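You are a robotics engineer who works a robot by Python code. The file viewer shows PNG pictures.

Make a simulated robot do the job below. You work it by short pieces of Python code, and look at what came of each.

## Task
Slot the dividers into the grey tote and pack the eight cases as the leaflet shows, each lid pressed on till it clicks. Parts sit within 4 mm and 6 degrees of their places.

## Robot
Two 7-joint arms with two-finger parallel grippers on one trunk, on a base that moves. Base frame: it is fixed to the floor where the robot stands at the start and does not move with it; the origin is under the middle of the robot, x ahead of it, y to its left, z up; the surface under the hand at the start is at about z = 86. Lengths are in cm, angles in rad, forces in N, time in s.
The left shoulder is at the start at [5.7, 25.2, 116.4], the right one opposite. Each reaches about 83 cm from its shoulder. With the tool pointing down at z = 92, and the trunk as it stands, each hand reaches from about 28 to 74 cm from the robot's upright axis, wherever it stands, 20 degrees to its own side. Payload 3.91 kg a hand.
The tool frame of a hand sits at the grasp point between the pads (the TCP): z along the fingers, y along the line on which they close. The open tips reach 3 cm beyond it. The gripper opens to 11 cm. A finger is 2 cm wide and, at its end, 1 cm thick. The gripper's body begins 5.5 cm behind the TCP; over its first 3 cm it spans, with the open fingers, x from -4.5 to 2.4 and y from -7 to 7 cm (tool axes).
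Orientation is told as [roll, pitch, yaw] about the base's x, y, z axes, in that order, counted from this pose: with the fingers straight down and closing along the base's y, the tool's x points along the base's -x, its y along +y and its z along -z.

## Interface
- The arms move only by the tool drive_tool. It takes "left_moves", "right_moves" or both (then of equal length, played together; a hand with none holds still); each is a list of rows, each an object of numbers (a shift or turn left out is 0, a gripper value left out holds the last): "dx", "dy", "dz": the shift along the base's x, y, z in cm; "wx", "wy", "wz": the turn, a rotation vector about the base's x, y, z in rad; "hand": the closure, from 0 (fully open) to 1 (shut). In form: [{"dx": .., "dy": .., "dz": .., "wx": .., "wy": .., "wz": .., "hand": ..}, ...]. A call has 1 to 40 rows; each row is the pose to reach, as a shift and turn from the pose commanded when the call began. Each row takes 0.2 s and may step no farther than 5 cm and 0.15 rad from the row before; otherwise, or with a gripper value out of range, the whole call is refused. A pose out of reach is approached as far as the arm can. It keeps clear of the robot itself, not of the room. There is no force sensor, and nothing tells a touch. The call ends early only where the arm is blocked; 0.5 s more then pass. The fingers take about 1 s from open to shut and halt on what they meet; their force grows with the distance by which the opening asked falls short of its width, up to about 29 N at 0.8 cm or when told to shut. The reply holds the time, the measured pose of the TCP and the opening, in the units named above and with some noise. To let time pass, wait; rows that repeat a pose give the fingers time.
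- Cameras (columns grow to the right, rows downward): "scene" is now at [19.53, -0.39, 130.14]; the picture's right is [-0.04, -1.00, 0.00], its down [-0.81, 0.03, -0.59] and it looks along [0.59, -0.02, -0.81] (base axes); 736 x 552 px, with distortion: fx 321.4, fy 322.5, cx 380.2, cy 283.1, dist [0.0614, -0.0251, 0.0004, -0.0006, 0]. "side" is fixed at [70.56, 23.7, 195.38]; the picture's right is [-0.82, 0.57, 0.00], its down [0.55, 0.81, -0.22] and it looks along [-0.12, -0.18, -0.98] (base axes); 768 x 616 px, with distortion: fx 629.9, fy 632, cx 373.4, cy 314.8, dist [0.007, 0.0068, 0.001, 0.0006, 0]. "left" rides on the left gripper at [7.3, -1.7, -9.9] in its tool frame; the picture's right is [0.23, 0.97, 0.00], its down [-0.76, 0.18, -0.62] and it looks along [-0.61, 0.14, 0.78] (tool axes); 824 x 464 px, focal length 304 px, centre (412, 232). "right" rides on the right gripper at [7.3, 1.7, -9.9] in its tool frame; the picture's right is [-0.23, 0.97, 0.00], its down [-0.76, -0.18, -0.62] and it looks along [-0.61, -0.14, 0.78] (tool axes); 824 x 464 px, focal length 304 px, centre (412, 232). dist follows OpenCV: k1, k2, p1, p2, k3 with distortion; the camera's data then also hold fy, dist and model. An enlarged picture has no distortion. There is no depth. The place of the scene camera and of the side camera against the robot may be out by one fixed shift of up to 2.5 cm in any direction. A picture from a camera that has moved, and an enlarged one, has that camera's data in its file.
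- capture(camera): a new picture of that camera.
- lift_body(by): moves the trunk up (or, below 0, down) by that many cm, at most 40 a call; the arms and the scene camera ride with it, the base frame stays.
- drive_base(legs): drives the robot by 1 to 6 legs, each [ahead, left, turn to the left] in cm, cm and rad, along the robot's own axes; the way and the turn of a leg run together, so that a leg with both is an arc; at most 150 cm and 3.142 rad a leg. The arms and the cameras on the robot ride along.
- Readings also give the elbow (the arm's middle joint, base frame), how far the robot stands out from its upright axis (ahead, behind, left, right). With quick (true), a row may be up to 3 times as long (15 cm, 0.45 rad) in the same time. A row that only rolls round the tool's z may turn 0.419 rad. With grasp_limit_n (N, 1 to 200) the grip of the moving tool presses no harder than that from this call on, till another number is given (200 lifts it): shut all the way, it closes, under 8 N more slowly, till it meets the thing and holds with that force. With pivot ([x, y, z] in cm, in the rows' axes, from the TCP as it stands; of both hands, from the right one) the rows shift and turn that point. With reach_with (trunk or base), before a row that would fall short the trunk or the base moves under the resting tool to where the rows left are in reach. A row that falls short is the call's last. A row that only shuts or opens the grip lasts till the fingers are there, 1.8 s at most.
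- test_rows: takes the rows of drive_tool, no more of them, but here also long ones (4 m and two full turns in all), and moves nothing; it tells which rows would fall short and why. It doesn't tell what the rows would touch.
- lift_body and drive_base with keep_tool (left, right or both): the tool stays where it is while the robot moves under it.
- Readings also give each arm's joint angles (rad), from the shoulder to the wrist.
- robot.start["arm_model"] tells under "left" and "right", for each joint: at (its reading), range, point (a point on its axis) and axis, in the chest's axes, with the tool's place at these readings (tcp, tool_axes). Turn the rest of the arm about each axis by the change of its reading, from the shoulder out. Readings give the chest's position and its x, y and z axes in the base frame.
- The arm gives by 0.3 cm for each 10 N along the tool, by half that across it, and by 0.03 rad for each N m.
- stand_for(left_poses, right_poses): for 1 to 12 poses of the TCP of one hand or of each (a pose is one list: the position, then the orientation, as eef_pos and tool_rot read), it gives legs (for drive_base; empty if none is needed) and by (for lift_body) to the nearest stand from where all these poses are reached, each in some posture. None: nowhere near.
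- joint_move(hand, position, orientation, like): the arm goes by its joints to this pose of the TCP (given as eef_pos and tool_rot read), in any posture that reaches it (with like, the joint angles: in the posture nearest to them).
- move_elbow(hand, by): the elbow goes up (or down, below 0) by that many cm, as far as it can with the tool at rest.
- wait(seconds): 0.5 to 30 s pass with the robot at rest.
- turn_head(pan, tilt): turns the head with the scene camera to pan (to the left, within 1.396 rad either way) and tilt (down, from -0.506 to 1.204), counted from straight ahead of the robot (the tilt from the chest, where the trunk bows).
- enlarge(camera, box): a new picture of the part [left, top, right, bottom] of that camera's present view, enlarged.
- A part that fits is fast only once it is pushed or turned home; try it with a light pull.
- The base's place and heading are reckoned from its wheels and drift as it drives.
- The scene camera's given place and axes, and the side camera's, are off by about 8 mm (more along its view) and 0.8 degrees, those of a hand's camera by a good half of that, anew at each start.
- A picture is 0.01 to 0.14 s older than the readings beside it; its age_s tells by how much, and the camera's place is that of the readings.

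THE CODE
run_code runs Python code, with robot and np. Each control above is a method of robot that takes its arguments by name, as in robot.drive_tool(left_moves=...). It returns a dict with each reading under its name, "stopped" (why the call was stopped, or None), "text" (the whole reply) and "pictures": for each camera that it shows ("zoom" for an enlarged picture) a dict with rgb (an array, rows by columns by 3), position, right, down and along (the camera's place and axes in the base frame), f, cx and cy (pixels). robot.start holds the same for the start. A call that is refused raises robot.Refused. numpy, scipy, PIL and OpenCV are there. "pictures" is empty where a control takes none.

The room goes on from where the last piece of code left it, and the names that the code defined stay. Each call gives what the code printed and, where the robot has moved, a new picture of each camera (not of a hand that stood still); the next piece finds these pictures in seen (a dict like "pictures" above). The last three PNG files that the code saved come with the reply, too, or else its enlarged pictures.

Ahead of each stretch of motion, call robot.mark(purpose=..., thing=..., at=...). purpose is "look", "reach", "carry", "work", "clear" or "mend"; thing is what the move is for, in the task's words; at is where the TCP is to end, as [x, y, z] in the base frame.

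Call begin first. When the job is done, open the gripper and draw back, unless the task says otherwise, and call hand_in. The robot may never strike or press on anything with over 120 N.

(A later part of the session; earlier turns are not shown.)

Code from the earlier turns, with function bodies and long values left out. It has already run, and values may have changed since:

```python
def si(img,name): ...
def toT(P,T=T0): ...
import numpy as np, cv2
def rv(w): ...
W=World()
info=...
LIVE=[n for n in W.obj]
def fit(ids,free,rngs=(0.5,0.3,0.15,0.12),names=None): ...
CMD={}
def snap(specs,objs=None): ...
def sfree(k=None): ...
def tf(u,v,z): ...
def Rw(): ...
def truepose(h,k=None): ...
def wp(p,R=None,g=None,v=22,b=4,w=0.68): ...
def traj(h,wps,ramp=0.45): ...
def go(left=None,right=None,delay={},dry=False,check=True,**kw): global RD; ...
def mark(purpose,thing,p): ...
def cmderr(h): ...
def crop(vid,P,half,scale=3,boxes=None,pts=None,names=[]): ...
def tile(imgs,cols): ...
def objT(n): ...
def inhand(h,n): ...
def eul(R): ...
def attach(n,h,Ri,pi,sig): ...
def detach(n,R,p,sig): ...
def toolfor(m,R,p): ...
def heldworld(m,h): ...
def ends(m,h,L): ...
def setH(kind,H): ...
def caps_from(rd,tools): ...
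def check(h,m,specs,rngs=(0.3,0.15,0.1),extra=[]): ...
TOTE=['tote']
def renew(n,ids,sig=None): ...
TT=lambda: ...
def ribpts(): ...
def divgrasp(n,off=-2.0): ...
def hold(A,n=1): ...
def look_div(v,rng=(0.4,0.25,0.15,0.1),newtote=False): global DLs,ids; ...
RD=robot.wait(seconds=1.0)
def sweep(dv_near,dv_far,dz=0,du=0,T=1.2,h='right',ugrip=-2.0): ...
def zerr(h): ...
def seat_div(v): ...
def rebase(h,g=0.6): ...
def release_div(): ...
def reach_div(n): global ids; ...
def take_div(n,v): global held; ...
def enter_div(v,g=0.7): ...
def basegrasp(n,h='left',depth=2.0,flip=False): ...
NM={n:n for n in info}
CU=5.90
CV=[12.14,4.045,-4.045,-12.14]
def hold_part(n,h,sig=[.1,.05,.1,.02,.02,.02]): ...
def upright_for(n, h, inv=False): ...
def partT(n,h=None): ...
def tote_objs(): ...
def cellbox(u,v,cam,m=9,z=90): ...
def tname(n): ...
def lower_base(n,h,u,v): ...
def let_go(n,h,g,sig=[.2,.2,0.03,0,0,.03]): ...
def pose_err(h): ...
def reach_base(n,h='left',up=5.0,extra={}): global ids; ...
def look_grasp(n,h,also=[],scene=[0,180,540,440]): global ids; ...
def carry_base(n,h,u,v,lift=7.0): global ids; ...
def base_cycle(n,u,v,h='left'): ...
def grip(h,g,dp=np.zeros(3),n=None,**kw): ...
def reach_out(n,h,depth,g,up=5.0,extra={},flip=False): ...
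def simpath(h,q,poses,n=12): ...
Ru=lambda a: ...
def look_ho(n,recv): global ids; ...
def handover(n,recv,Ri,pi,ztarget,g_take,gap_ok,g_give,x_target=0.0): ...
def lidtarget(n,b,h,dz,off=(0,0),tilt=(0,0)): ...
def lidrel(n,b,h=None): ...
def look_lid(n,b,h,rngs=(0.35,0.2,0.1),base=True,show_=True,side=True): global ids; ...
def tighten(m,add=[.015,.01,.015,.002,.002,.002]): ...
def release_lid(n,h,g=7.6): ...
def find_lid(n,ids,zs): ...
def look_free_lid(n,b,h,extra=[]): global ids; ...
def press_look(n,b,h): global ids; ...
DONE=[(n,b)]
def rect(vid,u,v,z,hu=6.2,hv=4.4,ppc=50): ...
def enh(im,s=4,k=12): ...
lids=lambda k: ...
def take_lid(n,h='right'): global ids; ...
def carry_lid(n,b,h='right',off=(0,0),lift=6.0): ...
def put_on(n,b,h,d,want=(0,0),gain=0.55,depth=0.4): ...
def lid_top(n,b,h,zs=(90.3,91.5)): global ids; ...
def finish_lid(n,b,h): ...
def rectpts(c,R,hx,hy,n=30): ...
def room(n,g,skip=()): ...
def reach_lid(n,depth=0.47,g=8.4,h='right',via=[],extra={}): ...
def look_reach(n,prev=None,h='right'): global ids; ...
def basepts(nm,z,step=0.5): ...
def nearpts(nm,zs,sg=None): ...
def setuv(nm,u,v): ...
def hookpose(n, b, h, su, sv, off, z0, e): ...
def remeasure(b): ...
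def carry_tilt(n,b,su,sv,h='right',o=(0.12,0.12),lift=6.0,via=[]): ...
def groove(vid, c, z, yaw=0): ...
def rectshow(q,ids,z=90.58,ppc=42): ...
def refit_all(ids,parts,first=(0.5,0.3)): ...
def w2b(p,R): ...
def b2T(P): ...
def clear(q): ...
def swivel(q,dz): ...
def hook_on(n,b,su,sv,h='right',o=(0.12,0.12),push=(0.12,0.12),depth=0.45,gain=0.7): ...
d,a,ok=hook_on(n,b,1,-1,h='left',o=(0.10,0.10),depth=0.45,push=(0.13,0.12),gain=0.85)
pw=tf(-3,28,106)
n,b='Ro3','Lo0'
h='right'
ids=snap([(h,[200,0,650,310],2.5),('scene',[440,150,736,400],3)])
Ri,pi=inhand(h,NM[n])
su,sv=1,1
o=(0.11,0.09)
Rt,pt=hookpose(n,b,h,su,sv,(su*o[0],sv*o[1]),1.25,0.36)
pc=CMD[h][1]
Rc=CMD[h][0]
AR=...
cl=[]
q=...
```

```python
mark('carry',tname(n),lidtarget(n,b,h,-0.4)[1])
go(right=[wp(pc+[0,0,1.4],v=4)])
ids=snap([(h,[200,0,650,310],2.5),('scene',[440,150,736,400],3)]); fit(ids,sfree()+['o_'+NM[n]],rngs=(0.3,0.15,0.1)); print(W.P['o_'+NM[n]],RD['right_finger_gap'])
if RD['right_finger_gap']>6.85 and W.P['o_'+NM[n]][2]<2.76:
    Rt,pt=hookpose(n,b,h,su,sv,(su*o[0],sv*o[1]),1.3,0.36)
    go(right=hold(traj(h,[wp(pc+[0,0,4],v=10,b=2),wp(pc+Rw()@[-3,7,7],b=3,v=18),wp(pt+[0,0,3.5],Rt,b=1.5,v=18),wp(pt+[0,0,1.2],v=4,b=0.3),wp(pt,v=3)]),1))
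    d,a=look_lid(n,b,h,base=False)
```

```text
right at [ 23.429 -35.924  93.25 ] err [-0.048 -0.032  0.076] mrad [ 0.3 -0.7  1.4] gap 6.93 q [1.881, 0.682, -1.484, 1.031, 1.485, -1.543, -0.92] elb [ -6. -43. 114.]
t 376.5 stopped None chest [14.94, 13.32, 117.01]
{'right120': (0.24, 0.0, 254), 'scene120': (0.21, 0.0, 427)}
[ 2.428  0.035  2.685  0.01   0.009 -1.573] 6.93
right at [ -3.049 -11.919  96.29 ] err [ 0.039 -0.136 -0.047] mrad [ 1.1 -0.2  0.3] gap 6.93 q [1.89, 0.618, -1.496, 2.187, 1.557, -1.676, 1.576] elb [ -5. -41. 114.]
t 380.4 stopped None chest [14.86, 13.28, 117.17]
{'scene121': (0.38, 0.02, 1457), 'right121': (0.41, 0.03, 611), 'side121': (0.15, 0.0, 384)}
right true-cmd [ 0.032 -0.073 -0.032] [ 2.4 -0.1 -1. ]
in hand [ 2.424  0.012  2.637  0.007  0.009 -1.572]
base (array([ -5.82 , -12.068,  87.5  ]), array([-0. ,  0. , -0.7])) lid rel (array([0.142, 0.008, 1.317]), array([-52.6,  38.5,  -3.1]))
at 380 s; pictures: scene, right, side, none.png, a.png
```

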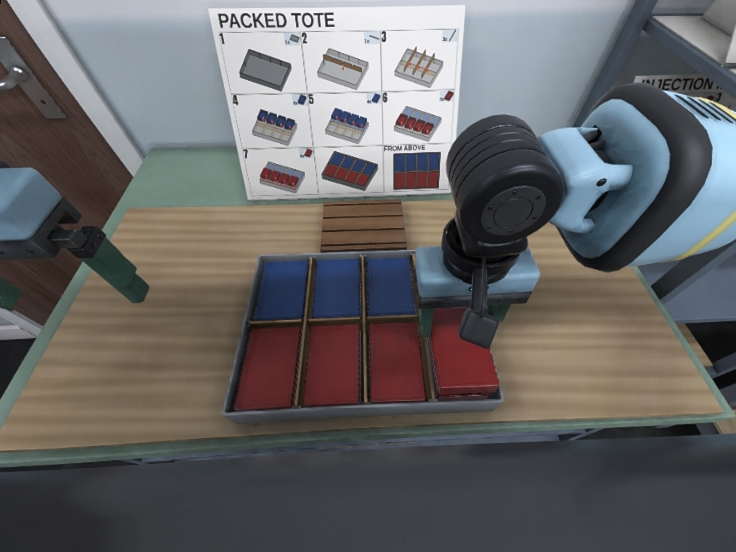

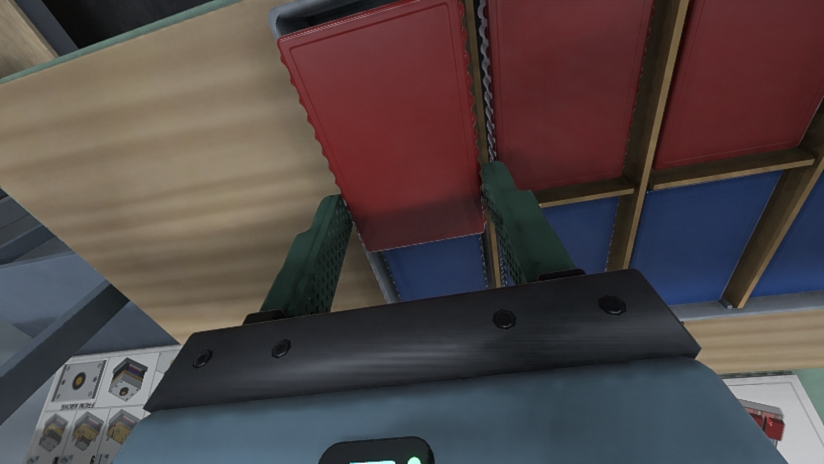

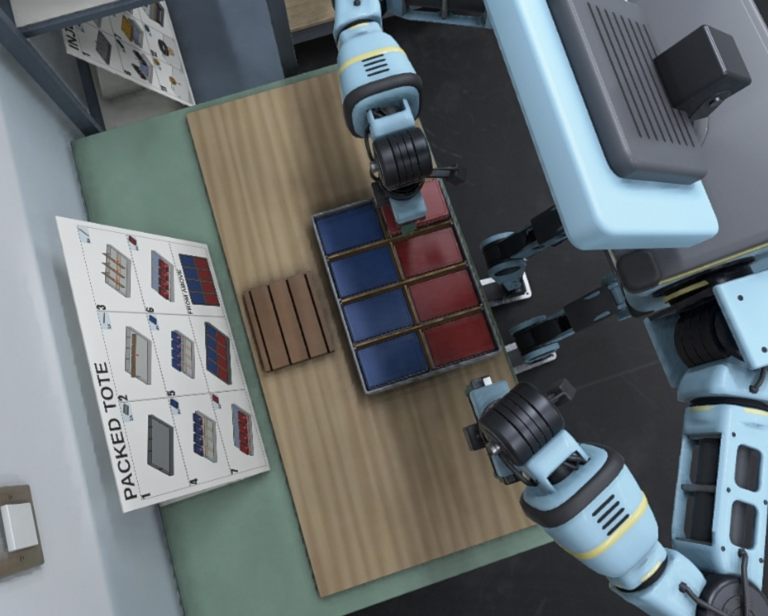

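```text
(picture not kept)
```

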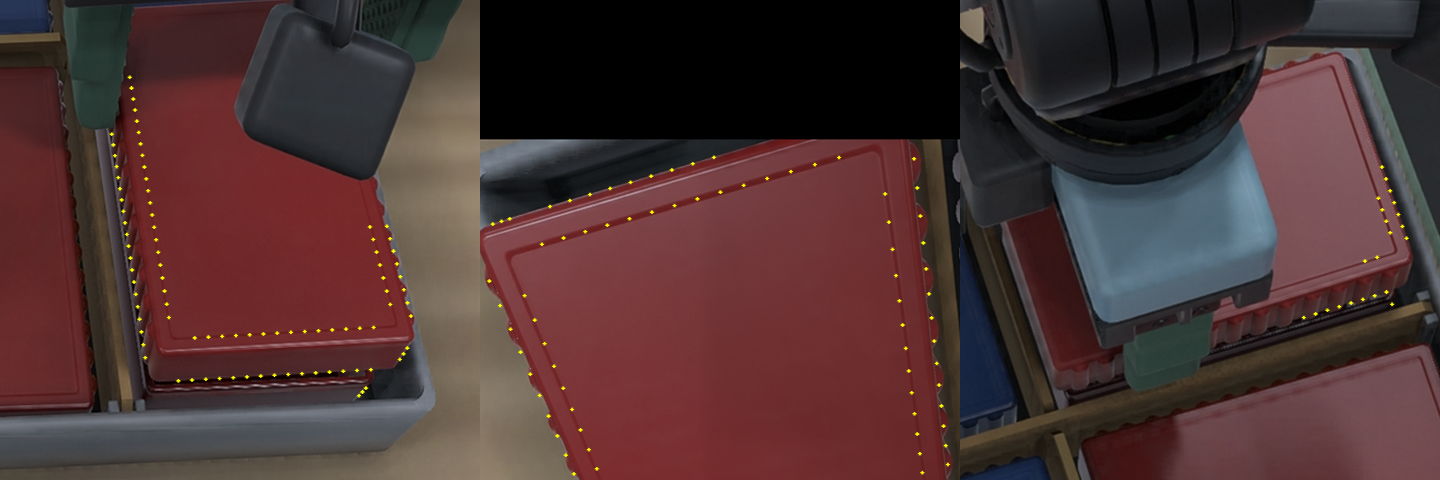

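```python
d,a,ok=hook_on(n,b,1,1,o=(0.11,0.11),depth=0.42,push=(0.11,0.11),gain=0.8); print(ok)
if ok: print(finish_lid(n,b,'right'))
```

```text
right at [ -3.463 -12.21   94.64 ] err [ 0.051 -0.051 -0.055] mrad [-0.1 -4.8 -4.3] gap 6.93 q [1.845, 0.665, -1.504, 2.244, 1.468, -1.614, 1.583] elb [ -6. -43. 112.]
t 383.0 stopped None chest [14.9, 13.29, 117.17]
{'scene122': (0.38, 0.01, 1420), 'right122': (0.47, 0.07, 570)}
right true-cmd [ 0.022  0.015 -0.066] [ 0.8 -2.7 -4.1]
in hand [ 2.424  0.022  2.534  0.019  0.009 -1.57 ]
base (array([ -5.82 , -12.068,  87.5  ]), array([-0. ,  0. , -0.7])) lid rel (array([-0.075, -0.013, -0.365]), array([  1. , -15.1,  -5.2]))
True
right at [ -3.492 -12.218  94.62 ] err [ 0.007 -0.07  -0.025] mrad [-0.7  1.1  2.6] gap 7.63 q [1.845, 0.665, -1.506, 2.243, 1.468, -1.614, 1.578] elb [ -6. -43. 112.]
t 383.8 stopped None chest [14.87, 13.3, 117.17]
{'scene123': (0.39, 0.02, 1357), 'right123': (0.4, 0.05, 451)}
{'scene123': (0.39, 0.01, 1391), 'right123': (0.4, 0.03, 644)}
Ro3 top [ -6.007 -12.096  91.294] [-24.2 -25.6  15.6] tip z 91.617 give -0.03
False
at 384 s; pictures: scene, right, side, a.png, none.png
```

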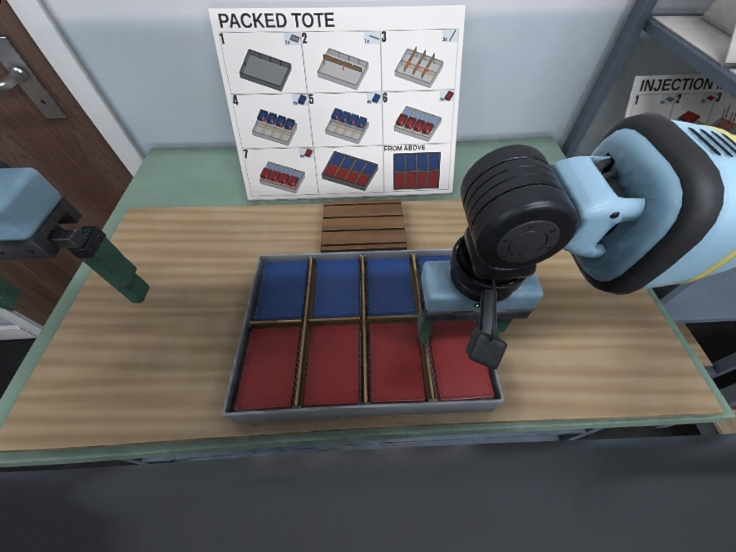

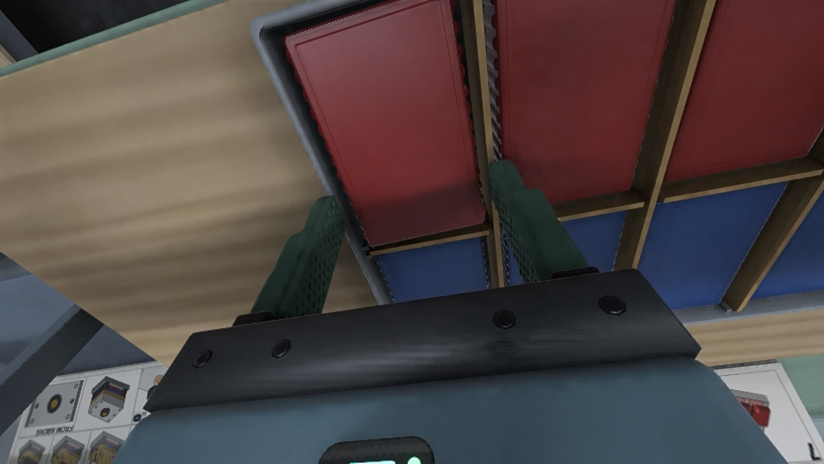

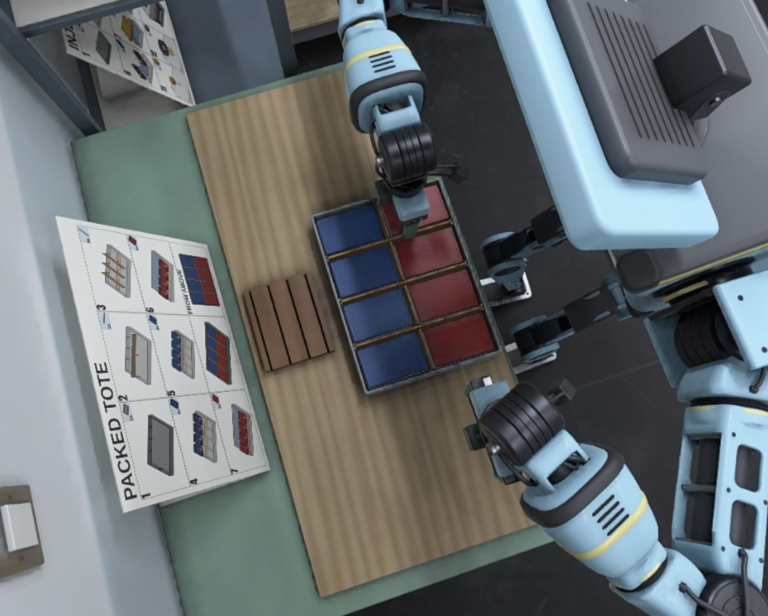

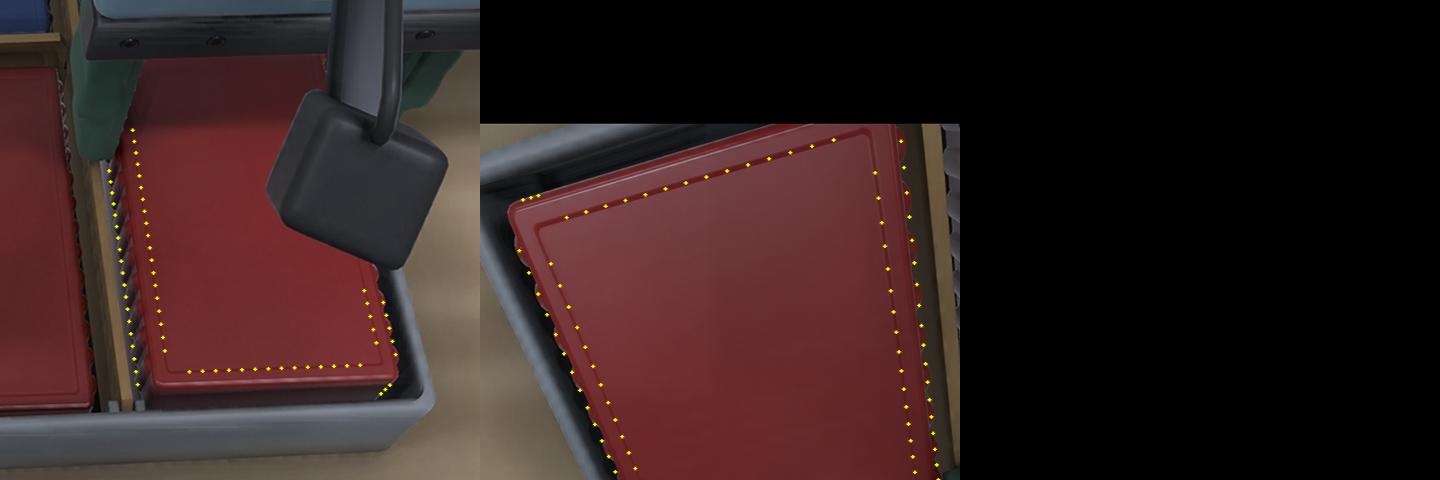

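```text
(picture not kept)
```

```python
c=partT(n)[0]
ids=snap([('scene',[400,290,540,430],6),('right',[200,0,650,310],2.5),('side',cellbox(c[0],c[1],'side',8),6)])
NM[n]=renew(NM[n],ids,[.15,.15,1,.04,.04,.03])
fit(ids,sfree()+['o_'+NM[n]],rngs=(0.2,0.12,0.08)); print(partT(n))
si(tile(rectshow(n,ids,z=partT(n)[0][2])+[crop(k,tf(*partT(n)[0]),7,2.6,names=[NM[n]]) for k in ids],3),'a.png')
```

```text
{'scene124': (0.37, 0.02, 233), 'right124': (0.4, 0.02, 542), 'side124': (0.24, 0.0, 262)}
(array([ -6.029, -12.122,  91.159]), array([-30.4, -58.9,  24.2]))
at 384 s; pictures: none.png, a.png
```

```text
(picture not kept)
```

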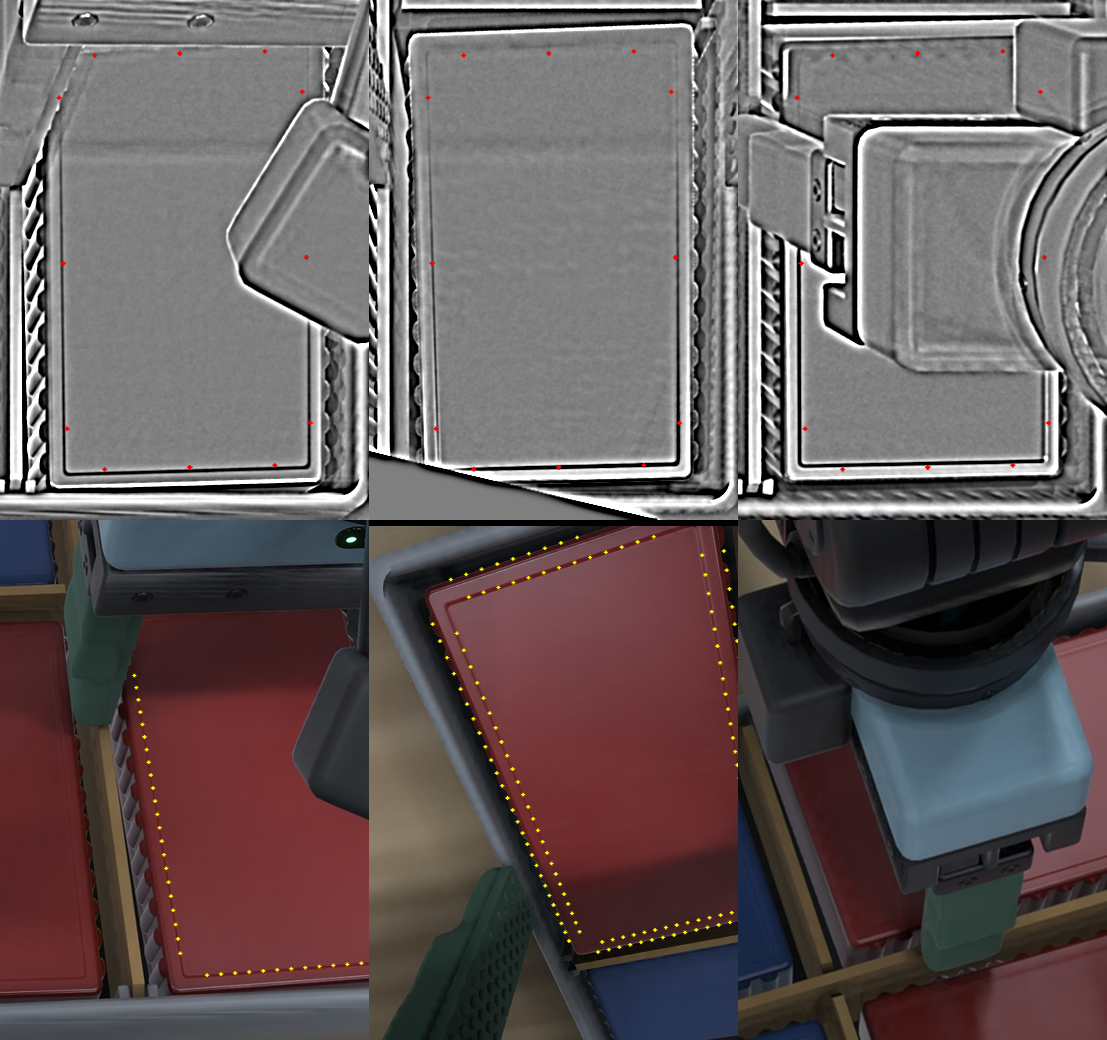

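```python
c=objT(NM[n])[1]+Rw()@[0.6,-0.2,0]; pc=CMD[h][1]
mark('work',tname(n),[c[0],c[1],93.57])
go(right=hold(traj(h,[wp(pc+[0,0,0.25],g=1.0,b=0.03),wp([c[0],c[1],94.55],g=0.0,v=3,b=0.15),wp([c[0],c[1],93.57-1.0],v=1.5)]),1))
c,a,tz=lid_top(n,b,h,(90.3,91.1))
```

```text
right at [ -5.44  -12.402  93.61 ] err [-0.012 -0.08   1.04 ] mrad [ 0.3 -7.9  5.6] gap 0.0 q [1.812, 0.675, -1.52, 2.309, 1.424, -1.607, 1.63] elb [ -6. -43. 111.]
t 388.1 stopped None chest [14.84, 13.31, 117.13]
{'scene125': (0.37, 0.01, 1328), 'right125': (0.47, 0.02, 351)}
{'scene125': (0.37, 0.01, 1363), 'right125': (0.48, 0.02, 454)}
Ro3 top [ -6.03  -12.109  90.729] [-29.  -59.9  23. ] tip z 90.58 give 1.01
at 388 s; pictures: scene, right, side, none.png
```

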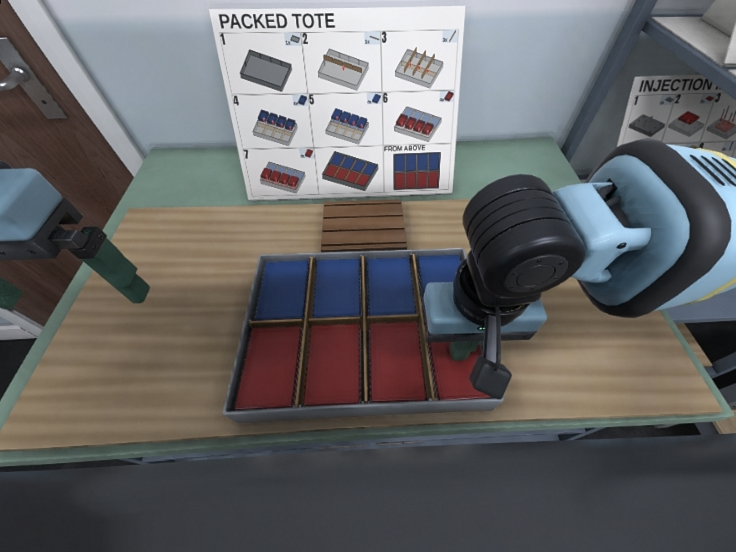

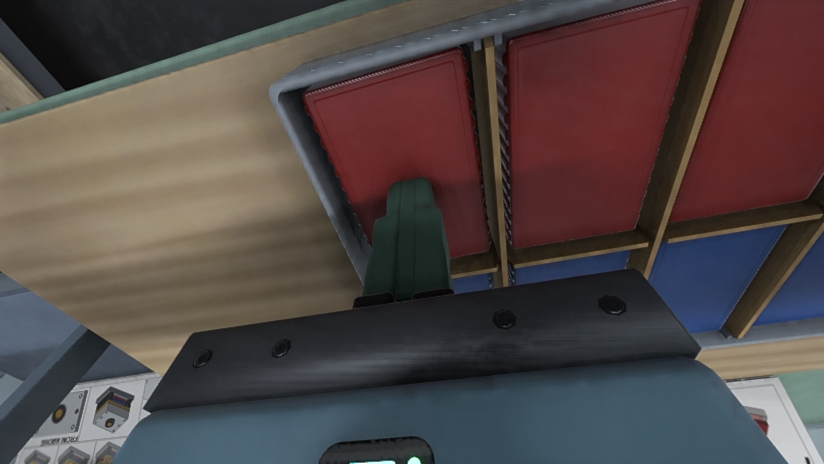

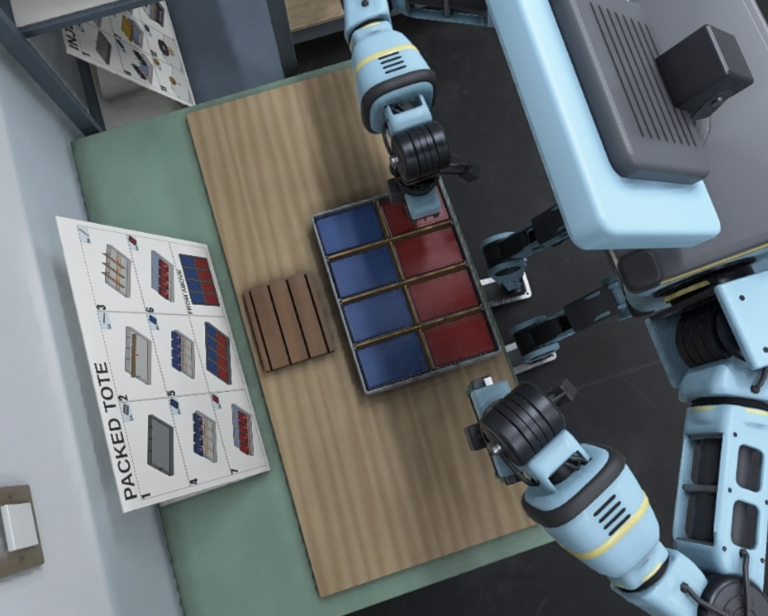

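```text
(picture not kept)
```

```python
ids=snap([('scene',[400,290,540,430],6),('right',[200,0,650,310],2.5),('side',cellbox(-6,-12,'side',8),6)])
oth=[q for q in LIVE if q not in (NM[n],NM[b])]
NM[n]=renew(NM[n],ids,[.15,.15,.4,.03,.03,.03]); P=W.P['o_'+NM[n]]; P[2]=90.58; P[3]=np.pi; P[4]=0; P[5]-=0.015; W.pr['o_'+NM[n]][0][:]=P
fit(ids,sfree(),rngs=(0.3,0.12),names=oth)
si(tile(rectshow(n,ids),3),'a.png')
fit(ids,sfree()+['o_'+NM[n]],rngs=(0.2,0.12,0.08),names=oth+[NM[n]]); print(partT(n))
si(tile(rectshow(n,ids),3),'b.png')
```

```text
{'scene126': (0.3, 0.01, 140), 'right126': (0.52, 0.02, 264), 'side126': (0.22, 0.0, 276)}
{'scene126': (0.26, 0.01, 170), 'right126': (0.45, 0.01, 369), 'side126': (0.23, 0.0, 293)}
(array([ -6.057, -12.106,  90.6  ]), array([-22.8,   3. ,  22.4]))
at 388 s; pictures: none.png, a.png, b.png
```

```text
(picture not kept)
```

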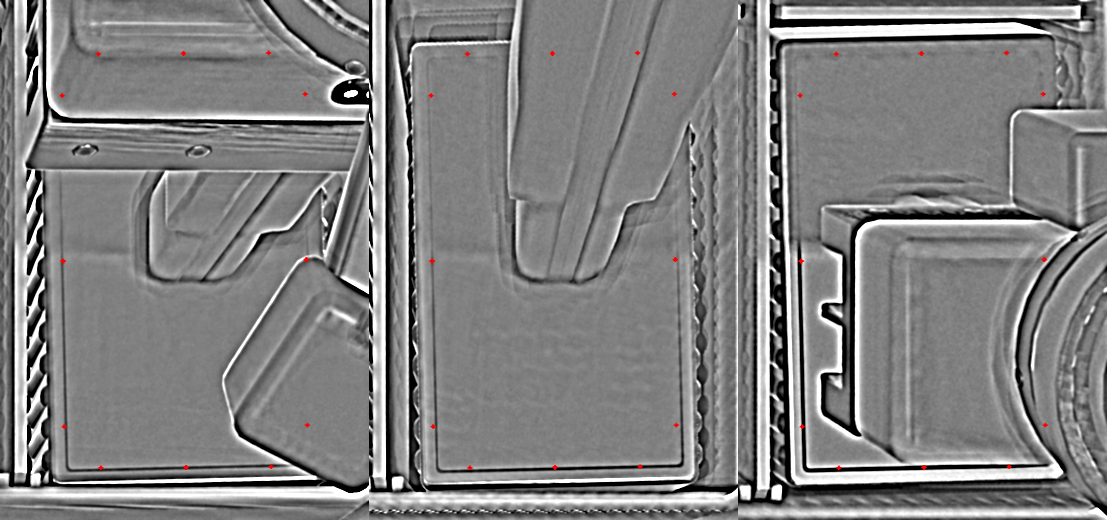

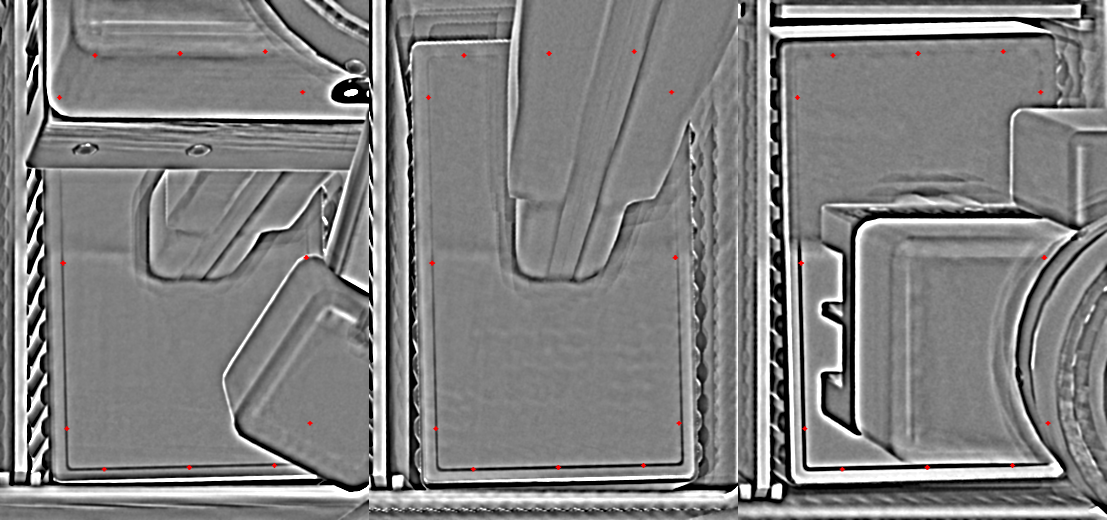

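```python
LIVE.remove(NM[b]); DONE.append((n,b))
pc=CMD['right'][1]; pw=tf(-3,-28,106); mark('clear',tname(n),pw)
go(right=[wp(pc+[0,0,1.4],v=4,b=0.3),wp(pc+[0,0,6],v=10,b=3),wp(pw,None,11.0)])
ids=snap([('scene',[210,235,520,430],6),('side',[300,170,510,400],6),('right',[480,0,824,260],3),('left',[0,0,330,260],3)])
AL_=[q for q,_ in DONE]; print(DONE)
for q in AL_:
    NM[q]=renew(NM[q],ids,[.1,.1,.3,.02,.02,.02]); P=W.P['o_'+NM[q]]; P[3]=np.pi; P[4]=0; P[2]=90.58; W.pr['o_'+NM[q]][0][:]=P
TOTE[0]=renew(TOTE[0],ids,[.1,.1,0,0,0,.005]); o0=W.P['o_'+TOTE[0]].copy()
dv=[renew(q,ids,[.08,.08,.1,.003,.003,.005]) for q in list(LIVE) if q[0]=='D']
fit(ids,sfree(),rngs=(0.3,0.15))
fit(ids,sfree()+['o_'+NM[q] for q in AL_]+['o_'+q for q in dv+[TOTE[0]]],rngs=(0.15,0.1,0.07))
print('tote moved',(W.P['o_'+TOTE[0]]-o0)[[0,1,5]],'since start',W.P['o_'+TOTE[0]]-W.P['o_tote'])
for q in AL_: print(q,info[q],partT(q))
for q in dv: print(q,toT(objT(q)[1],TT()),W.P['o_'+q][3:])
si(tile([crop(k,tf(0,0,91),19,4.2) for k in ids[:2]],2),'a.png')
```

```text
right at [ -2.993 -28.023 105.96 ] err [ 0.007 -0.023 -0.04 ] mrad [-1.7  1.1  4.6] gap 10.97 q [2.028, 1.15, -1.297, 2.272, 1.791, -1.787, 1.154] elb [-18. -54. 117.]
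t 390.6 stopped None chest [14.88, 13.3, 117.01]
[('Ri3', 'Lo3'), ('Ri2', 'Li0'), ('Ro1', 'Lo2'), ('Ro0', 'Li1'), ('Ri1', 'Lo1'), ('Ri0', 'Li2'), ('Ro2', 'Li3'), ('Ro3', 'Lo0')]
{'scene127': (0.43, 0.06, 1812), 'side127': (0.31, 0.03, 1869), 'right127': (0.4, 0.05, 716), 'left127': (0.41, 0.07, 650)}
{'scene127': (0.33, 0.0, 1690), 'side127': (0.26, 0.0, 1820), 'right127': (0.2, 0.0, 696), 'left127': (0.25, 0.0, 614)}
tote moved [-0.001 -0.005  0.   ] since start [ 0.288  0.126  0.     0.     0.    -0.004]
Ri3 ('lid', 'blue', 0) (array([ 5.845, -4.042, 90.592]), array([-1.7, -3.1, -1.8]))
Ri2 ('lid', 'blue', 1) (array([ 5.874, 12.102, 90.515]), array([ -9.5, -14.9,  18.8]))
Ro1 ('lid', 'blue', 1) (array([ 5.95,  4.04, 90.58]), array([ 2.2, -1.9, 10.2]))
Ro0 ('lid', 'blue', 1) (array([  6.054, -12.232,  90.615]), array([-19.5,  -2.3,   1.4]))
Ri1 ('lid', 'red', 1) (array([-5.911, 12.208, 90.483]), array([10.3,  1.1, -2.4]))
Ri0 ('lid', 'red', 1) (array([-5.916, -4.023, 90.558]), array([  2.2,   3.2, -12.8]))
Ro2 ('lid', 'red', 0) (array([-5.898,  4.12 , 90.552]), array([-0.1,  1.7, -6.2]))
Ro3 ('lid', 'red', 1) (array([ -6.048, -12.139,  90.559]), array([-2. ,  3.2, 22.8]))
DL.197 [-0.023  0.056 87.527] [-0.003 -0.001 -0.294]
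D1.198 [-0.292  8.135 87.473] [ 0.002 -0.005 -1.863]
D2.199 [-0.122  0.099 87.487] [ 0.     0.017 -1.86 ]
D3.200 [-0.105 -8.082 87.485] [ 0.001 -0.003 -1.864]
at 391 s; pictures: scene, right, side, none.png, a.png
```

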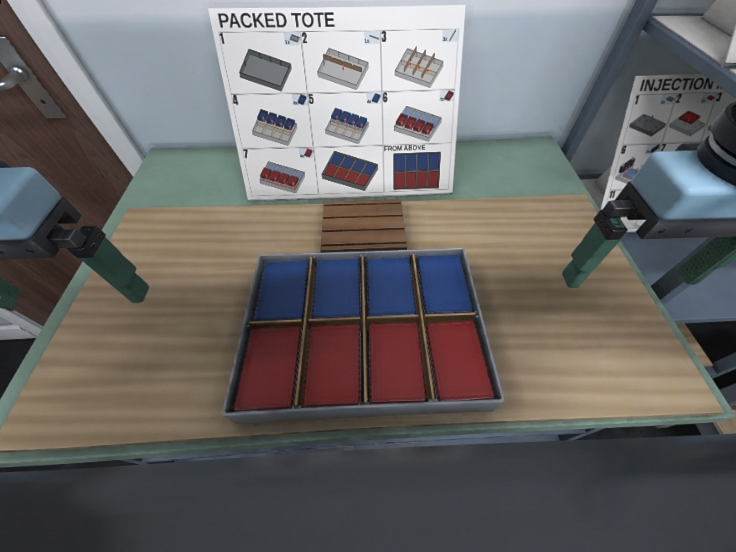

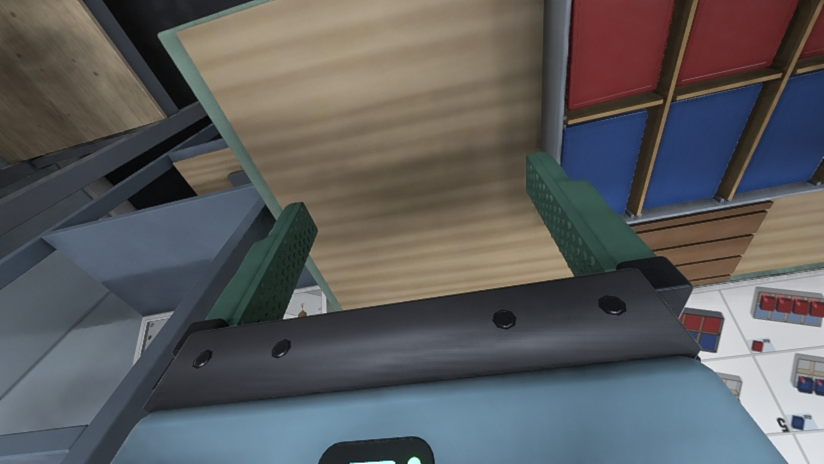

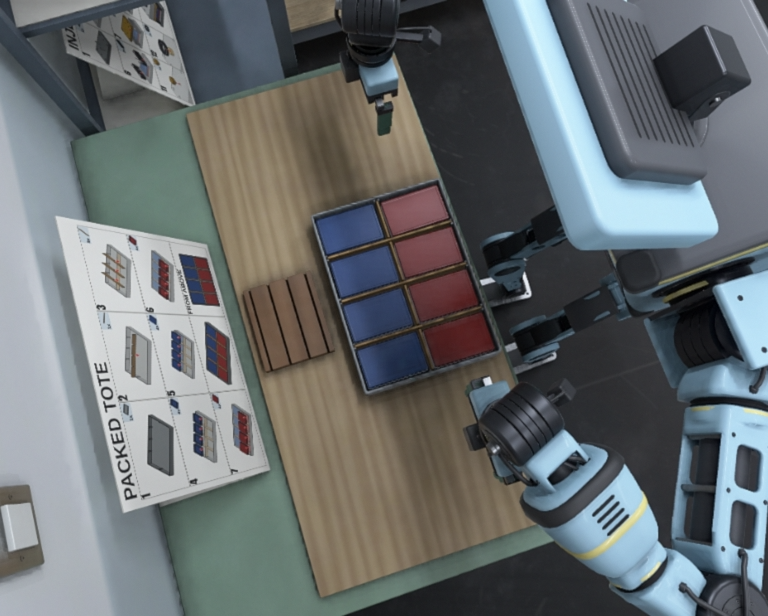

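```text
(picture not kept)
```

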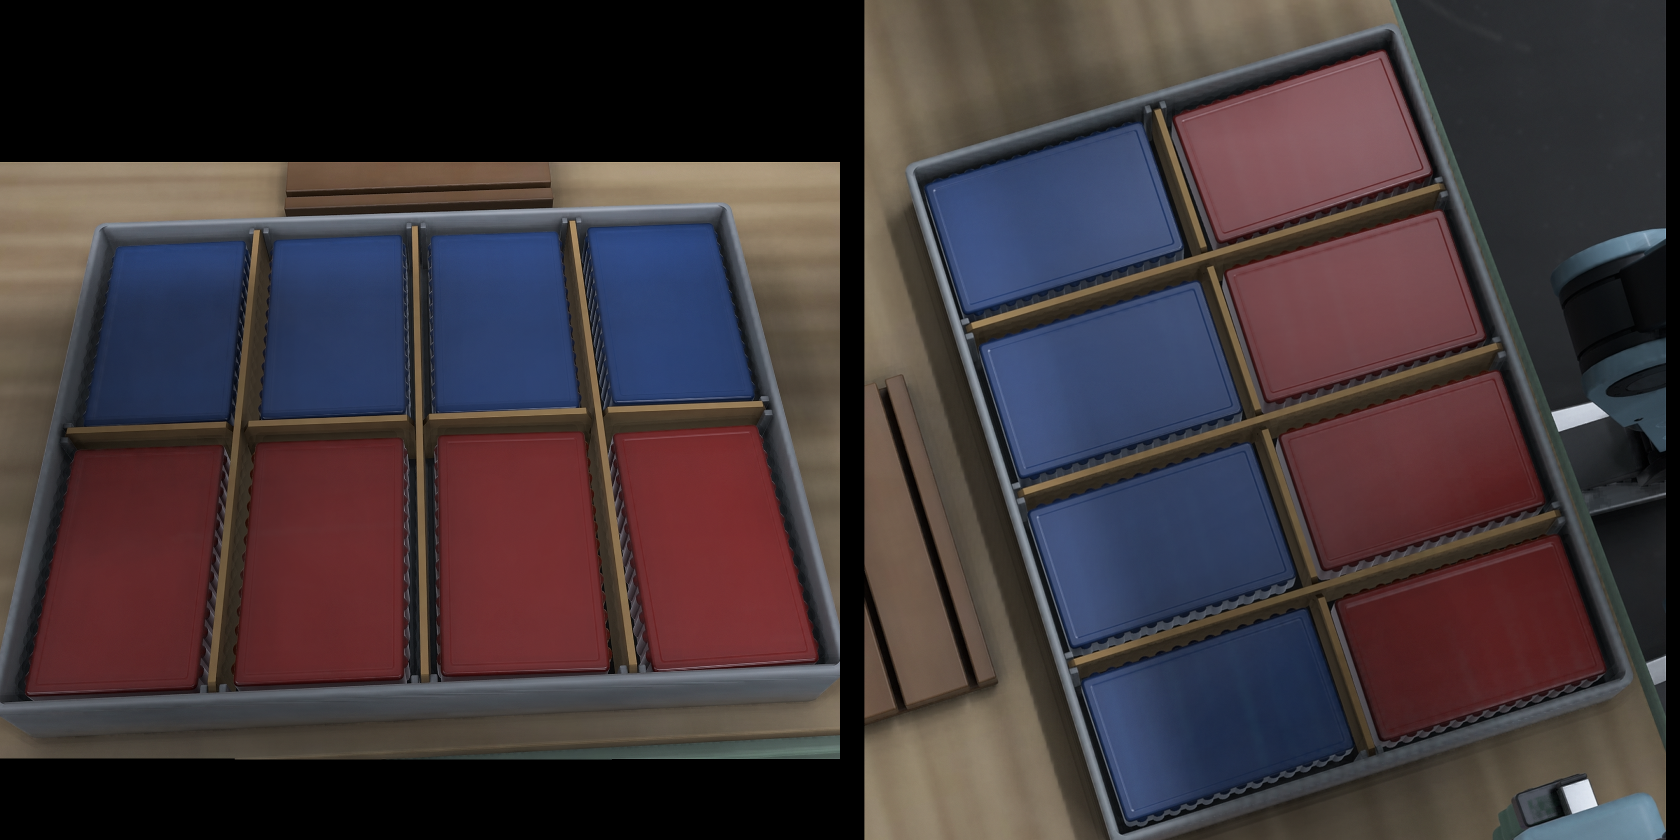

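```python
r=robot.enlarge(camera='scene',box=[200,0,470,203]); si(r['pictures']['zoom']['rgb'],'a.png')
r=robot.enlarge(camera='scene',box=[310,135,460,200]); si(r['pictures']['zoom']['rgb'],'b.png')
for q,_ in DONE:
    c,a=partT(q); cv=min(CV,key=lambda v:abs(v-c[1])); print(q,'off mm',round(10*np.hypot(abs(c[0])-CU,c[1]-cv),1),'yaw deg',round(np.degrees(a[2]/1000),1))
print(RD['left_finger_gap'],RD['right_finger_gap'])
```

```text
Ri3 off mm 0.6 yaw deg -0.1
Ri2 off mm 0.5 yaw deg 1.1
Ro1 off mm 0.5 yaw deg 0.6
Ro0 off mm 1.8 yaw deg 0.1
Ri1 off mm 0.7 yaw deg -0.1
Ri0 off mm 0.3 yaw deg -0.7
Ro2 off mm 0.8 yaw deg -0.4
Ro3 off mm 1.5 yaw deg 1.3
10.99 10.97
at 391 s; pictures: a.png, b.png
```

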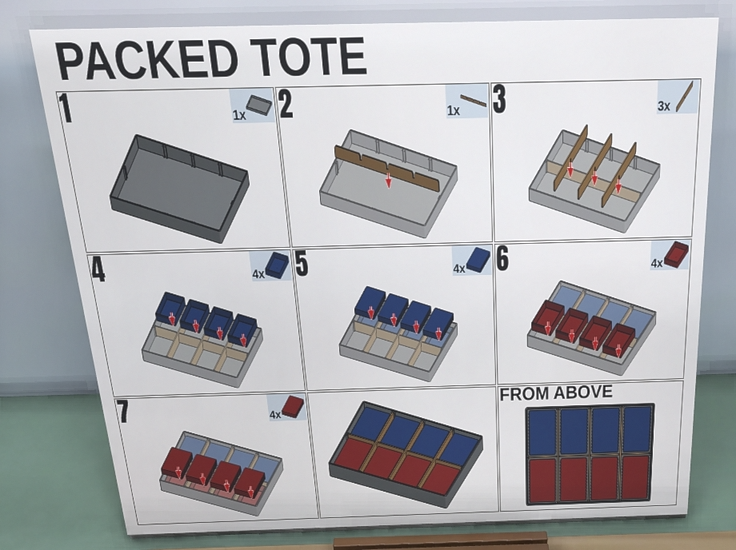

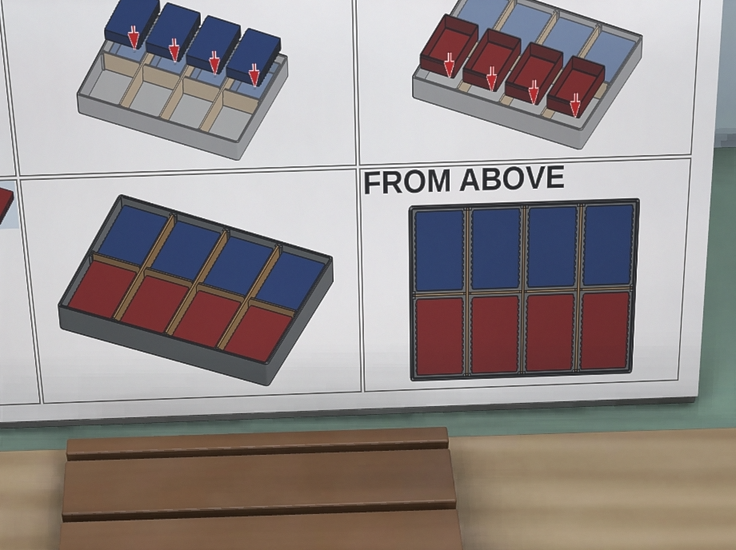

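Request:
hand_in()

```text
Handed in.
```

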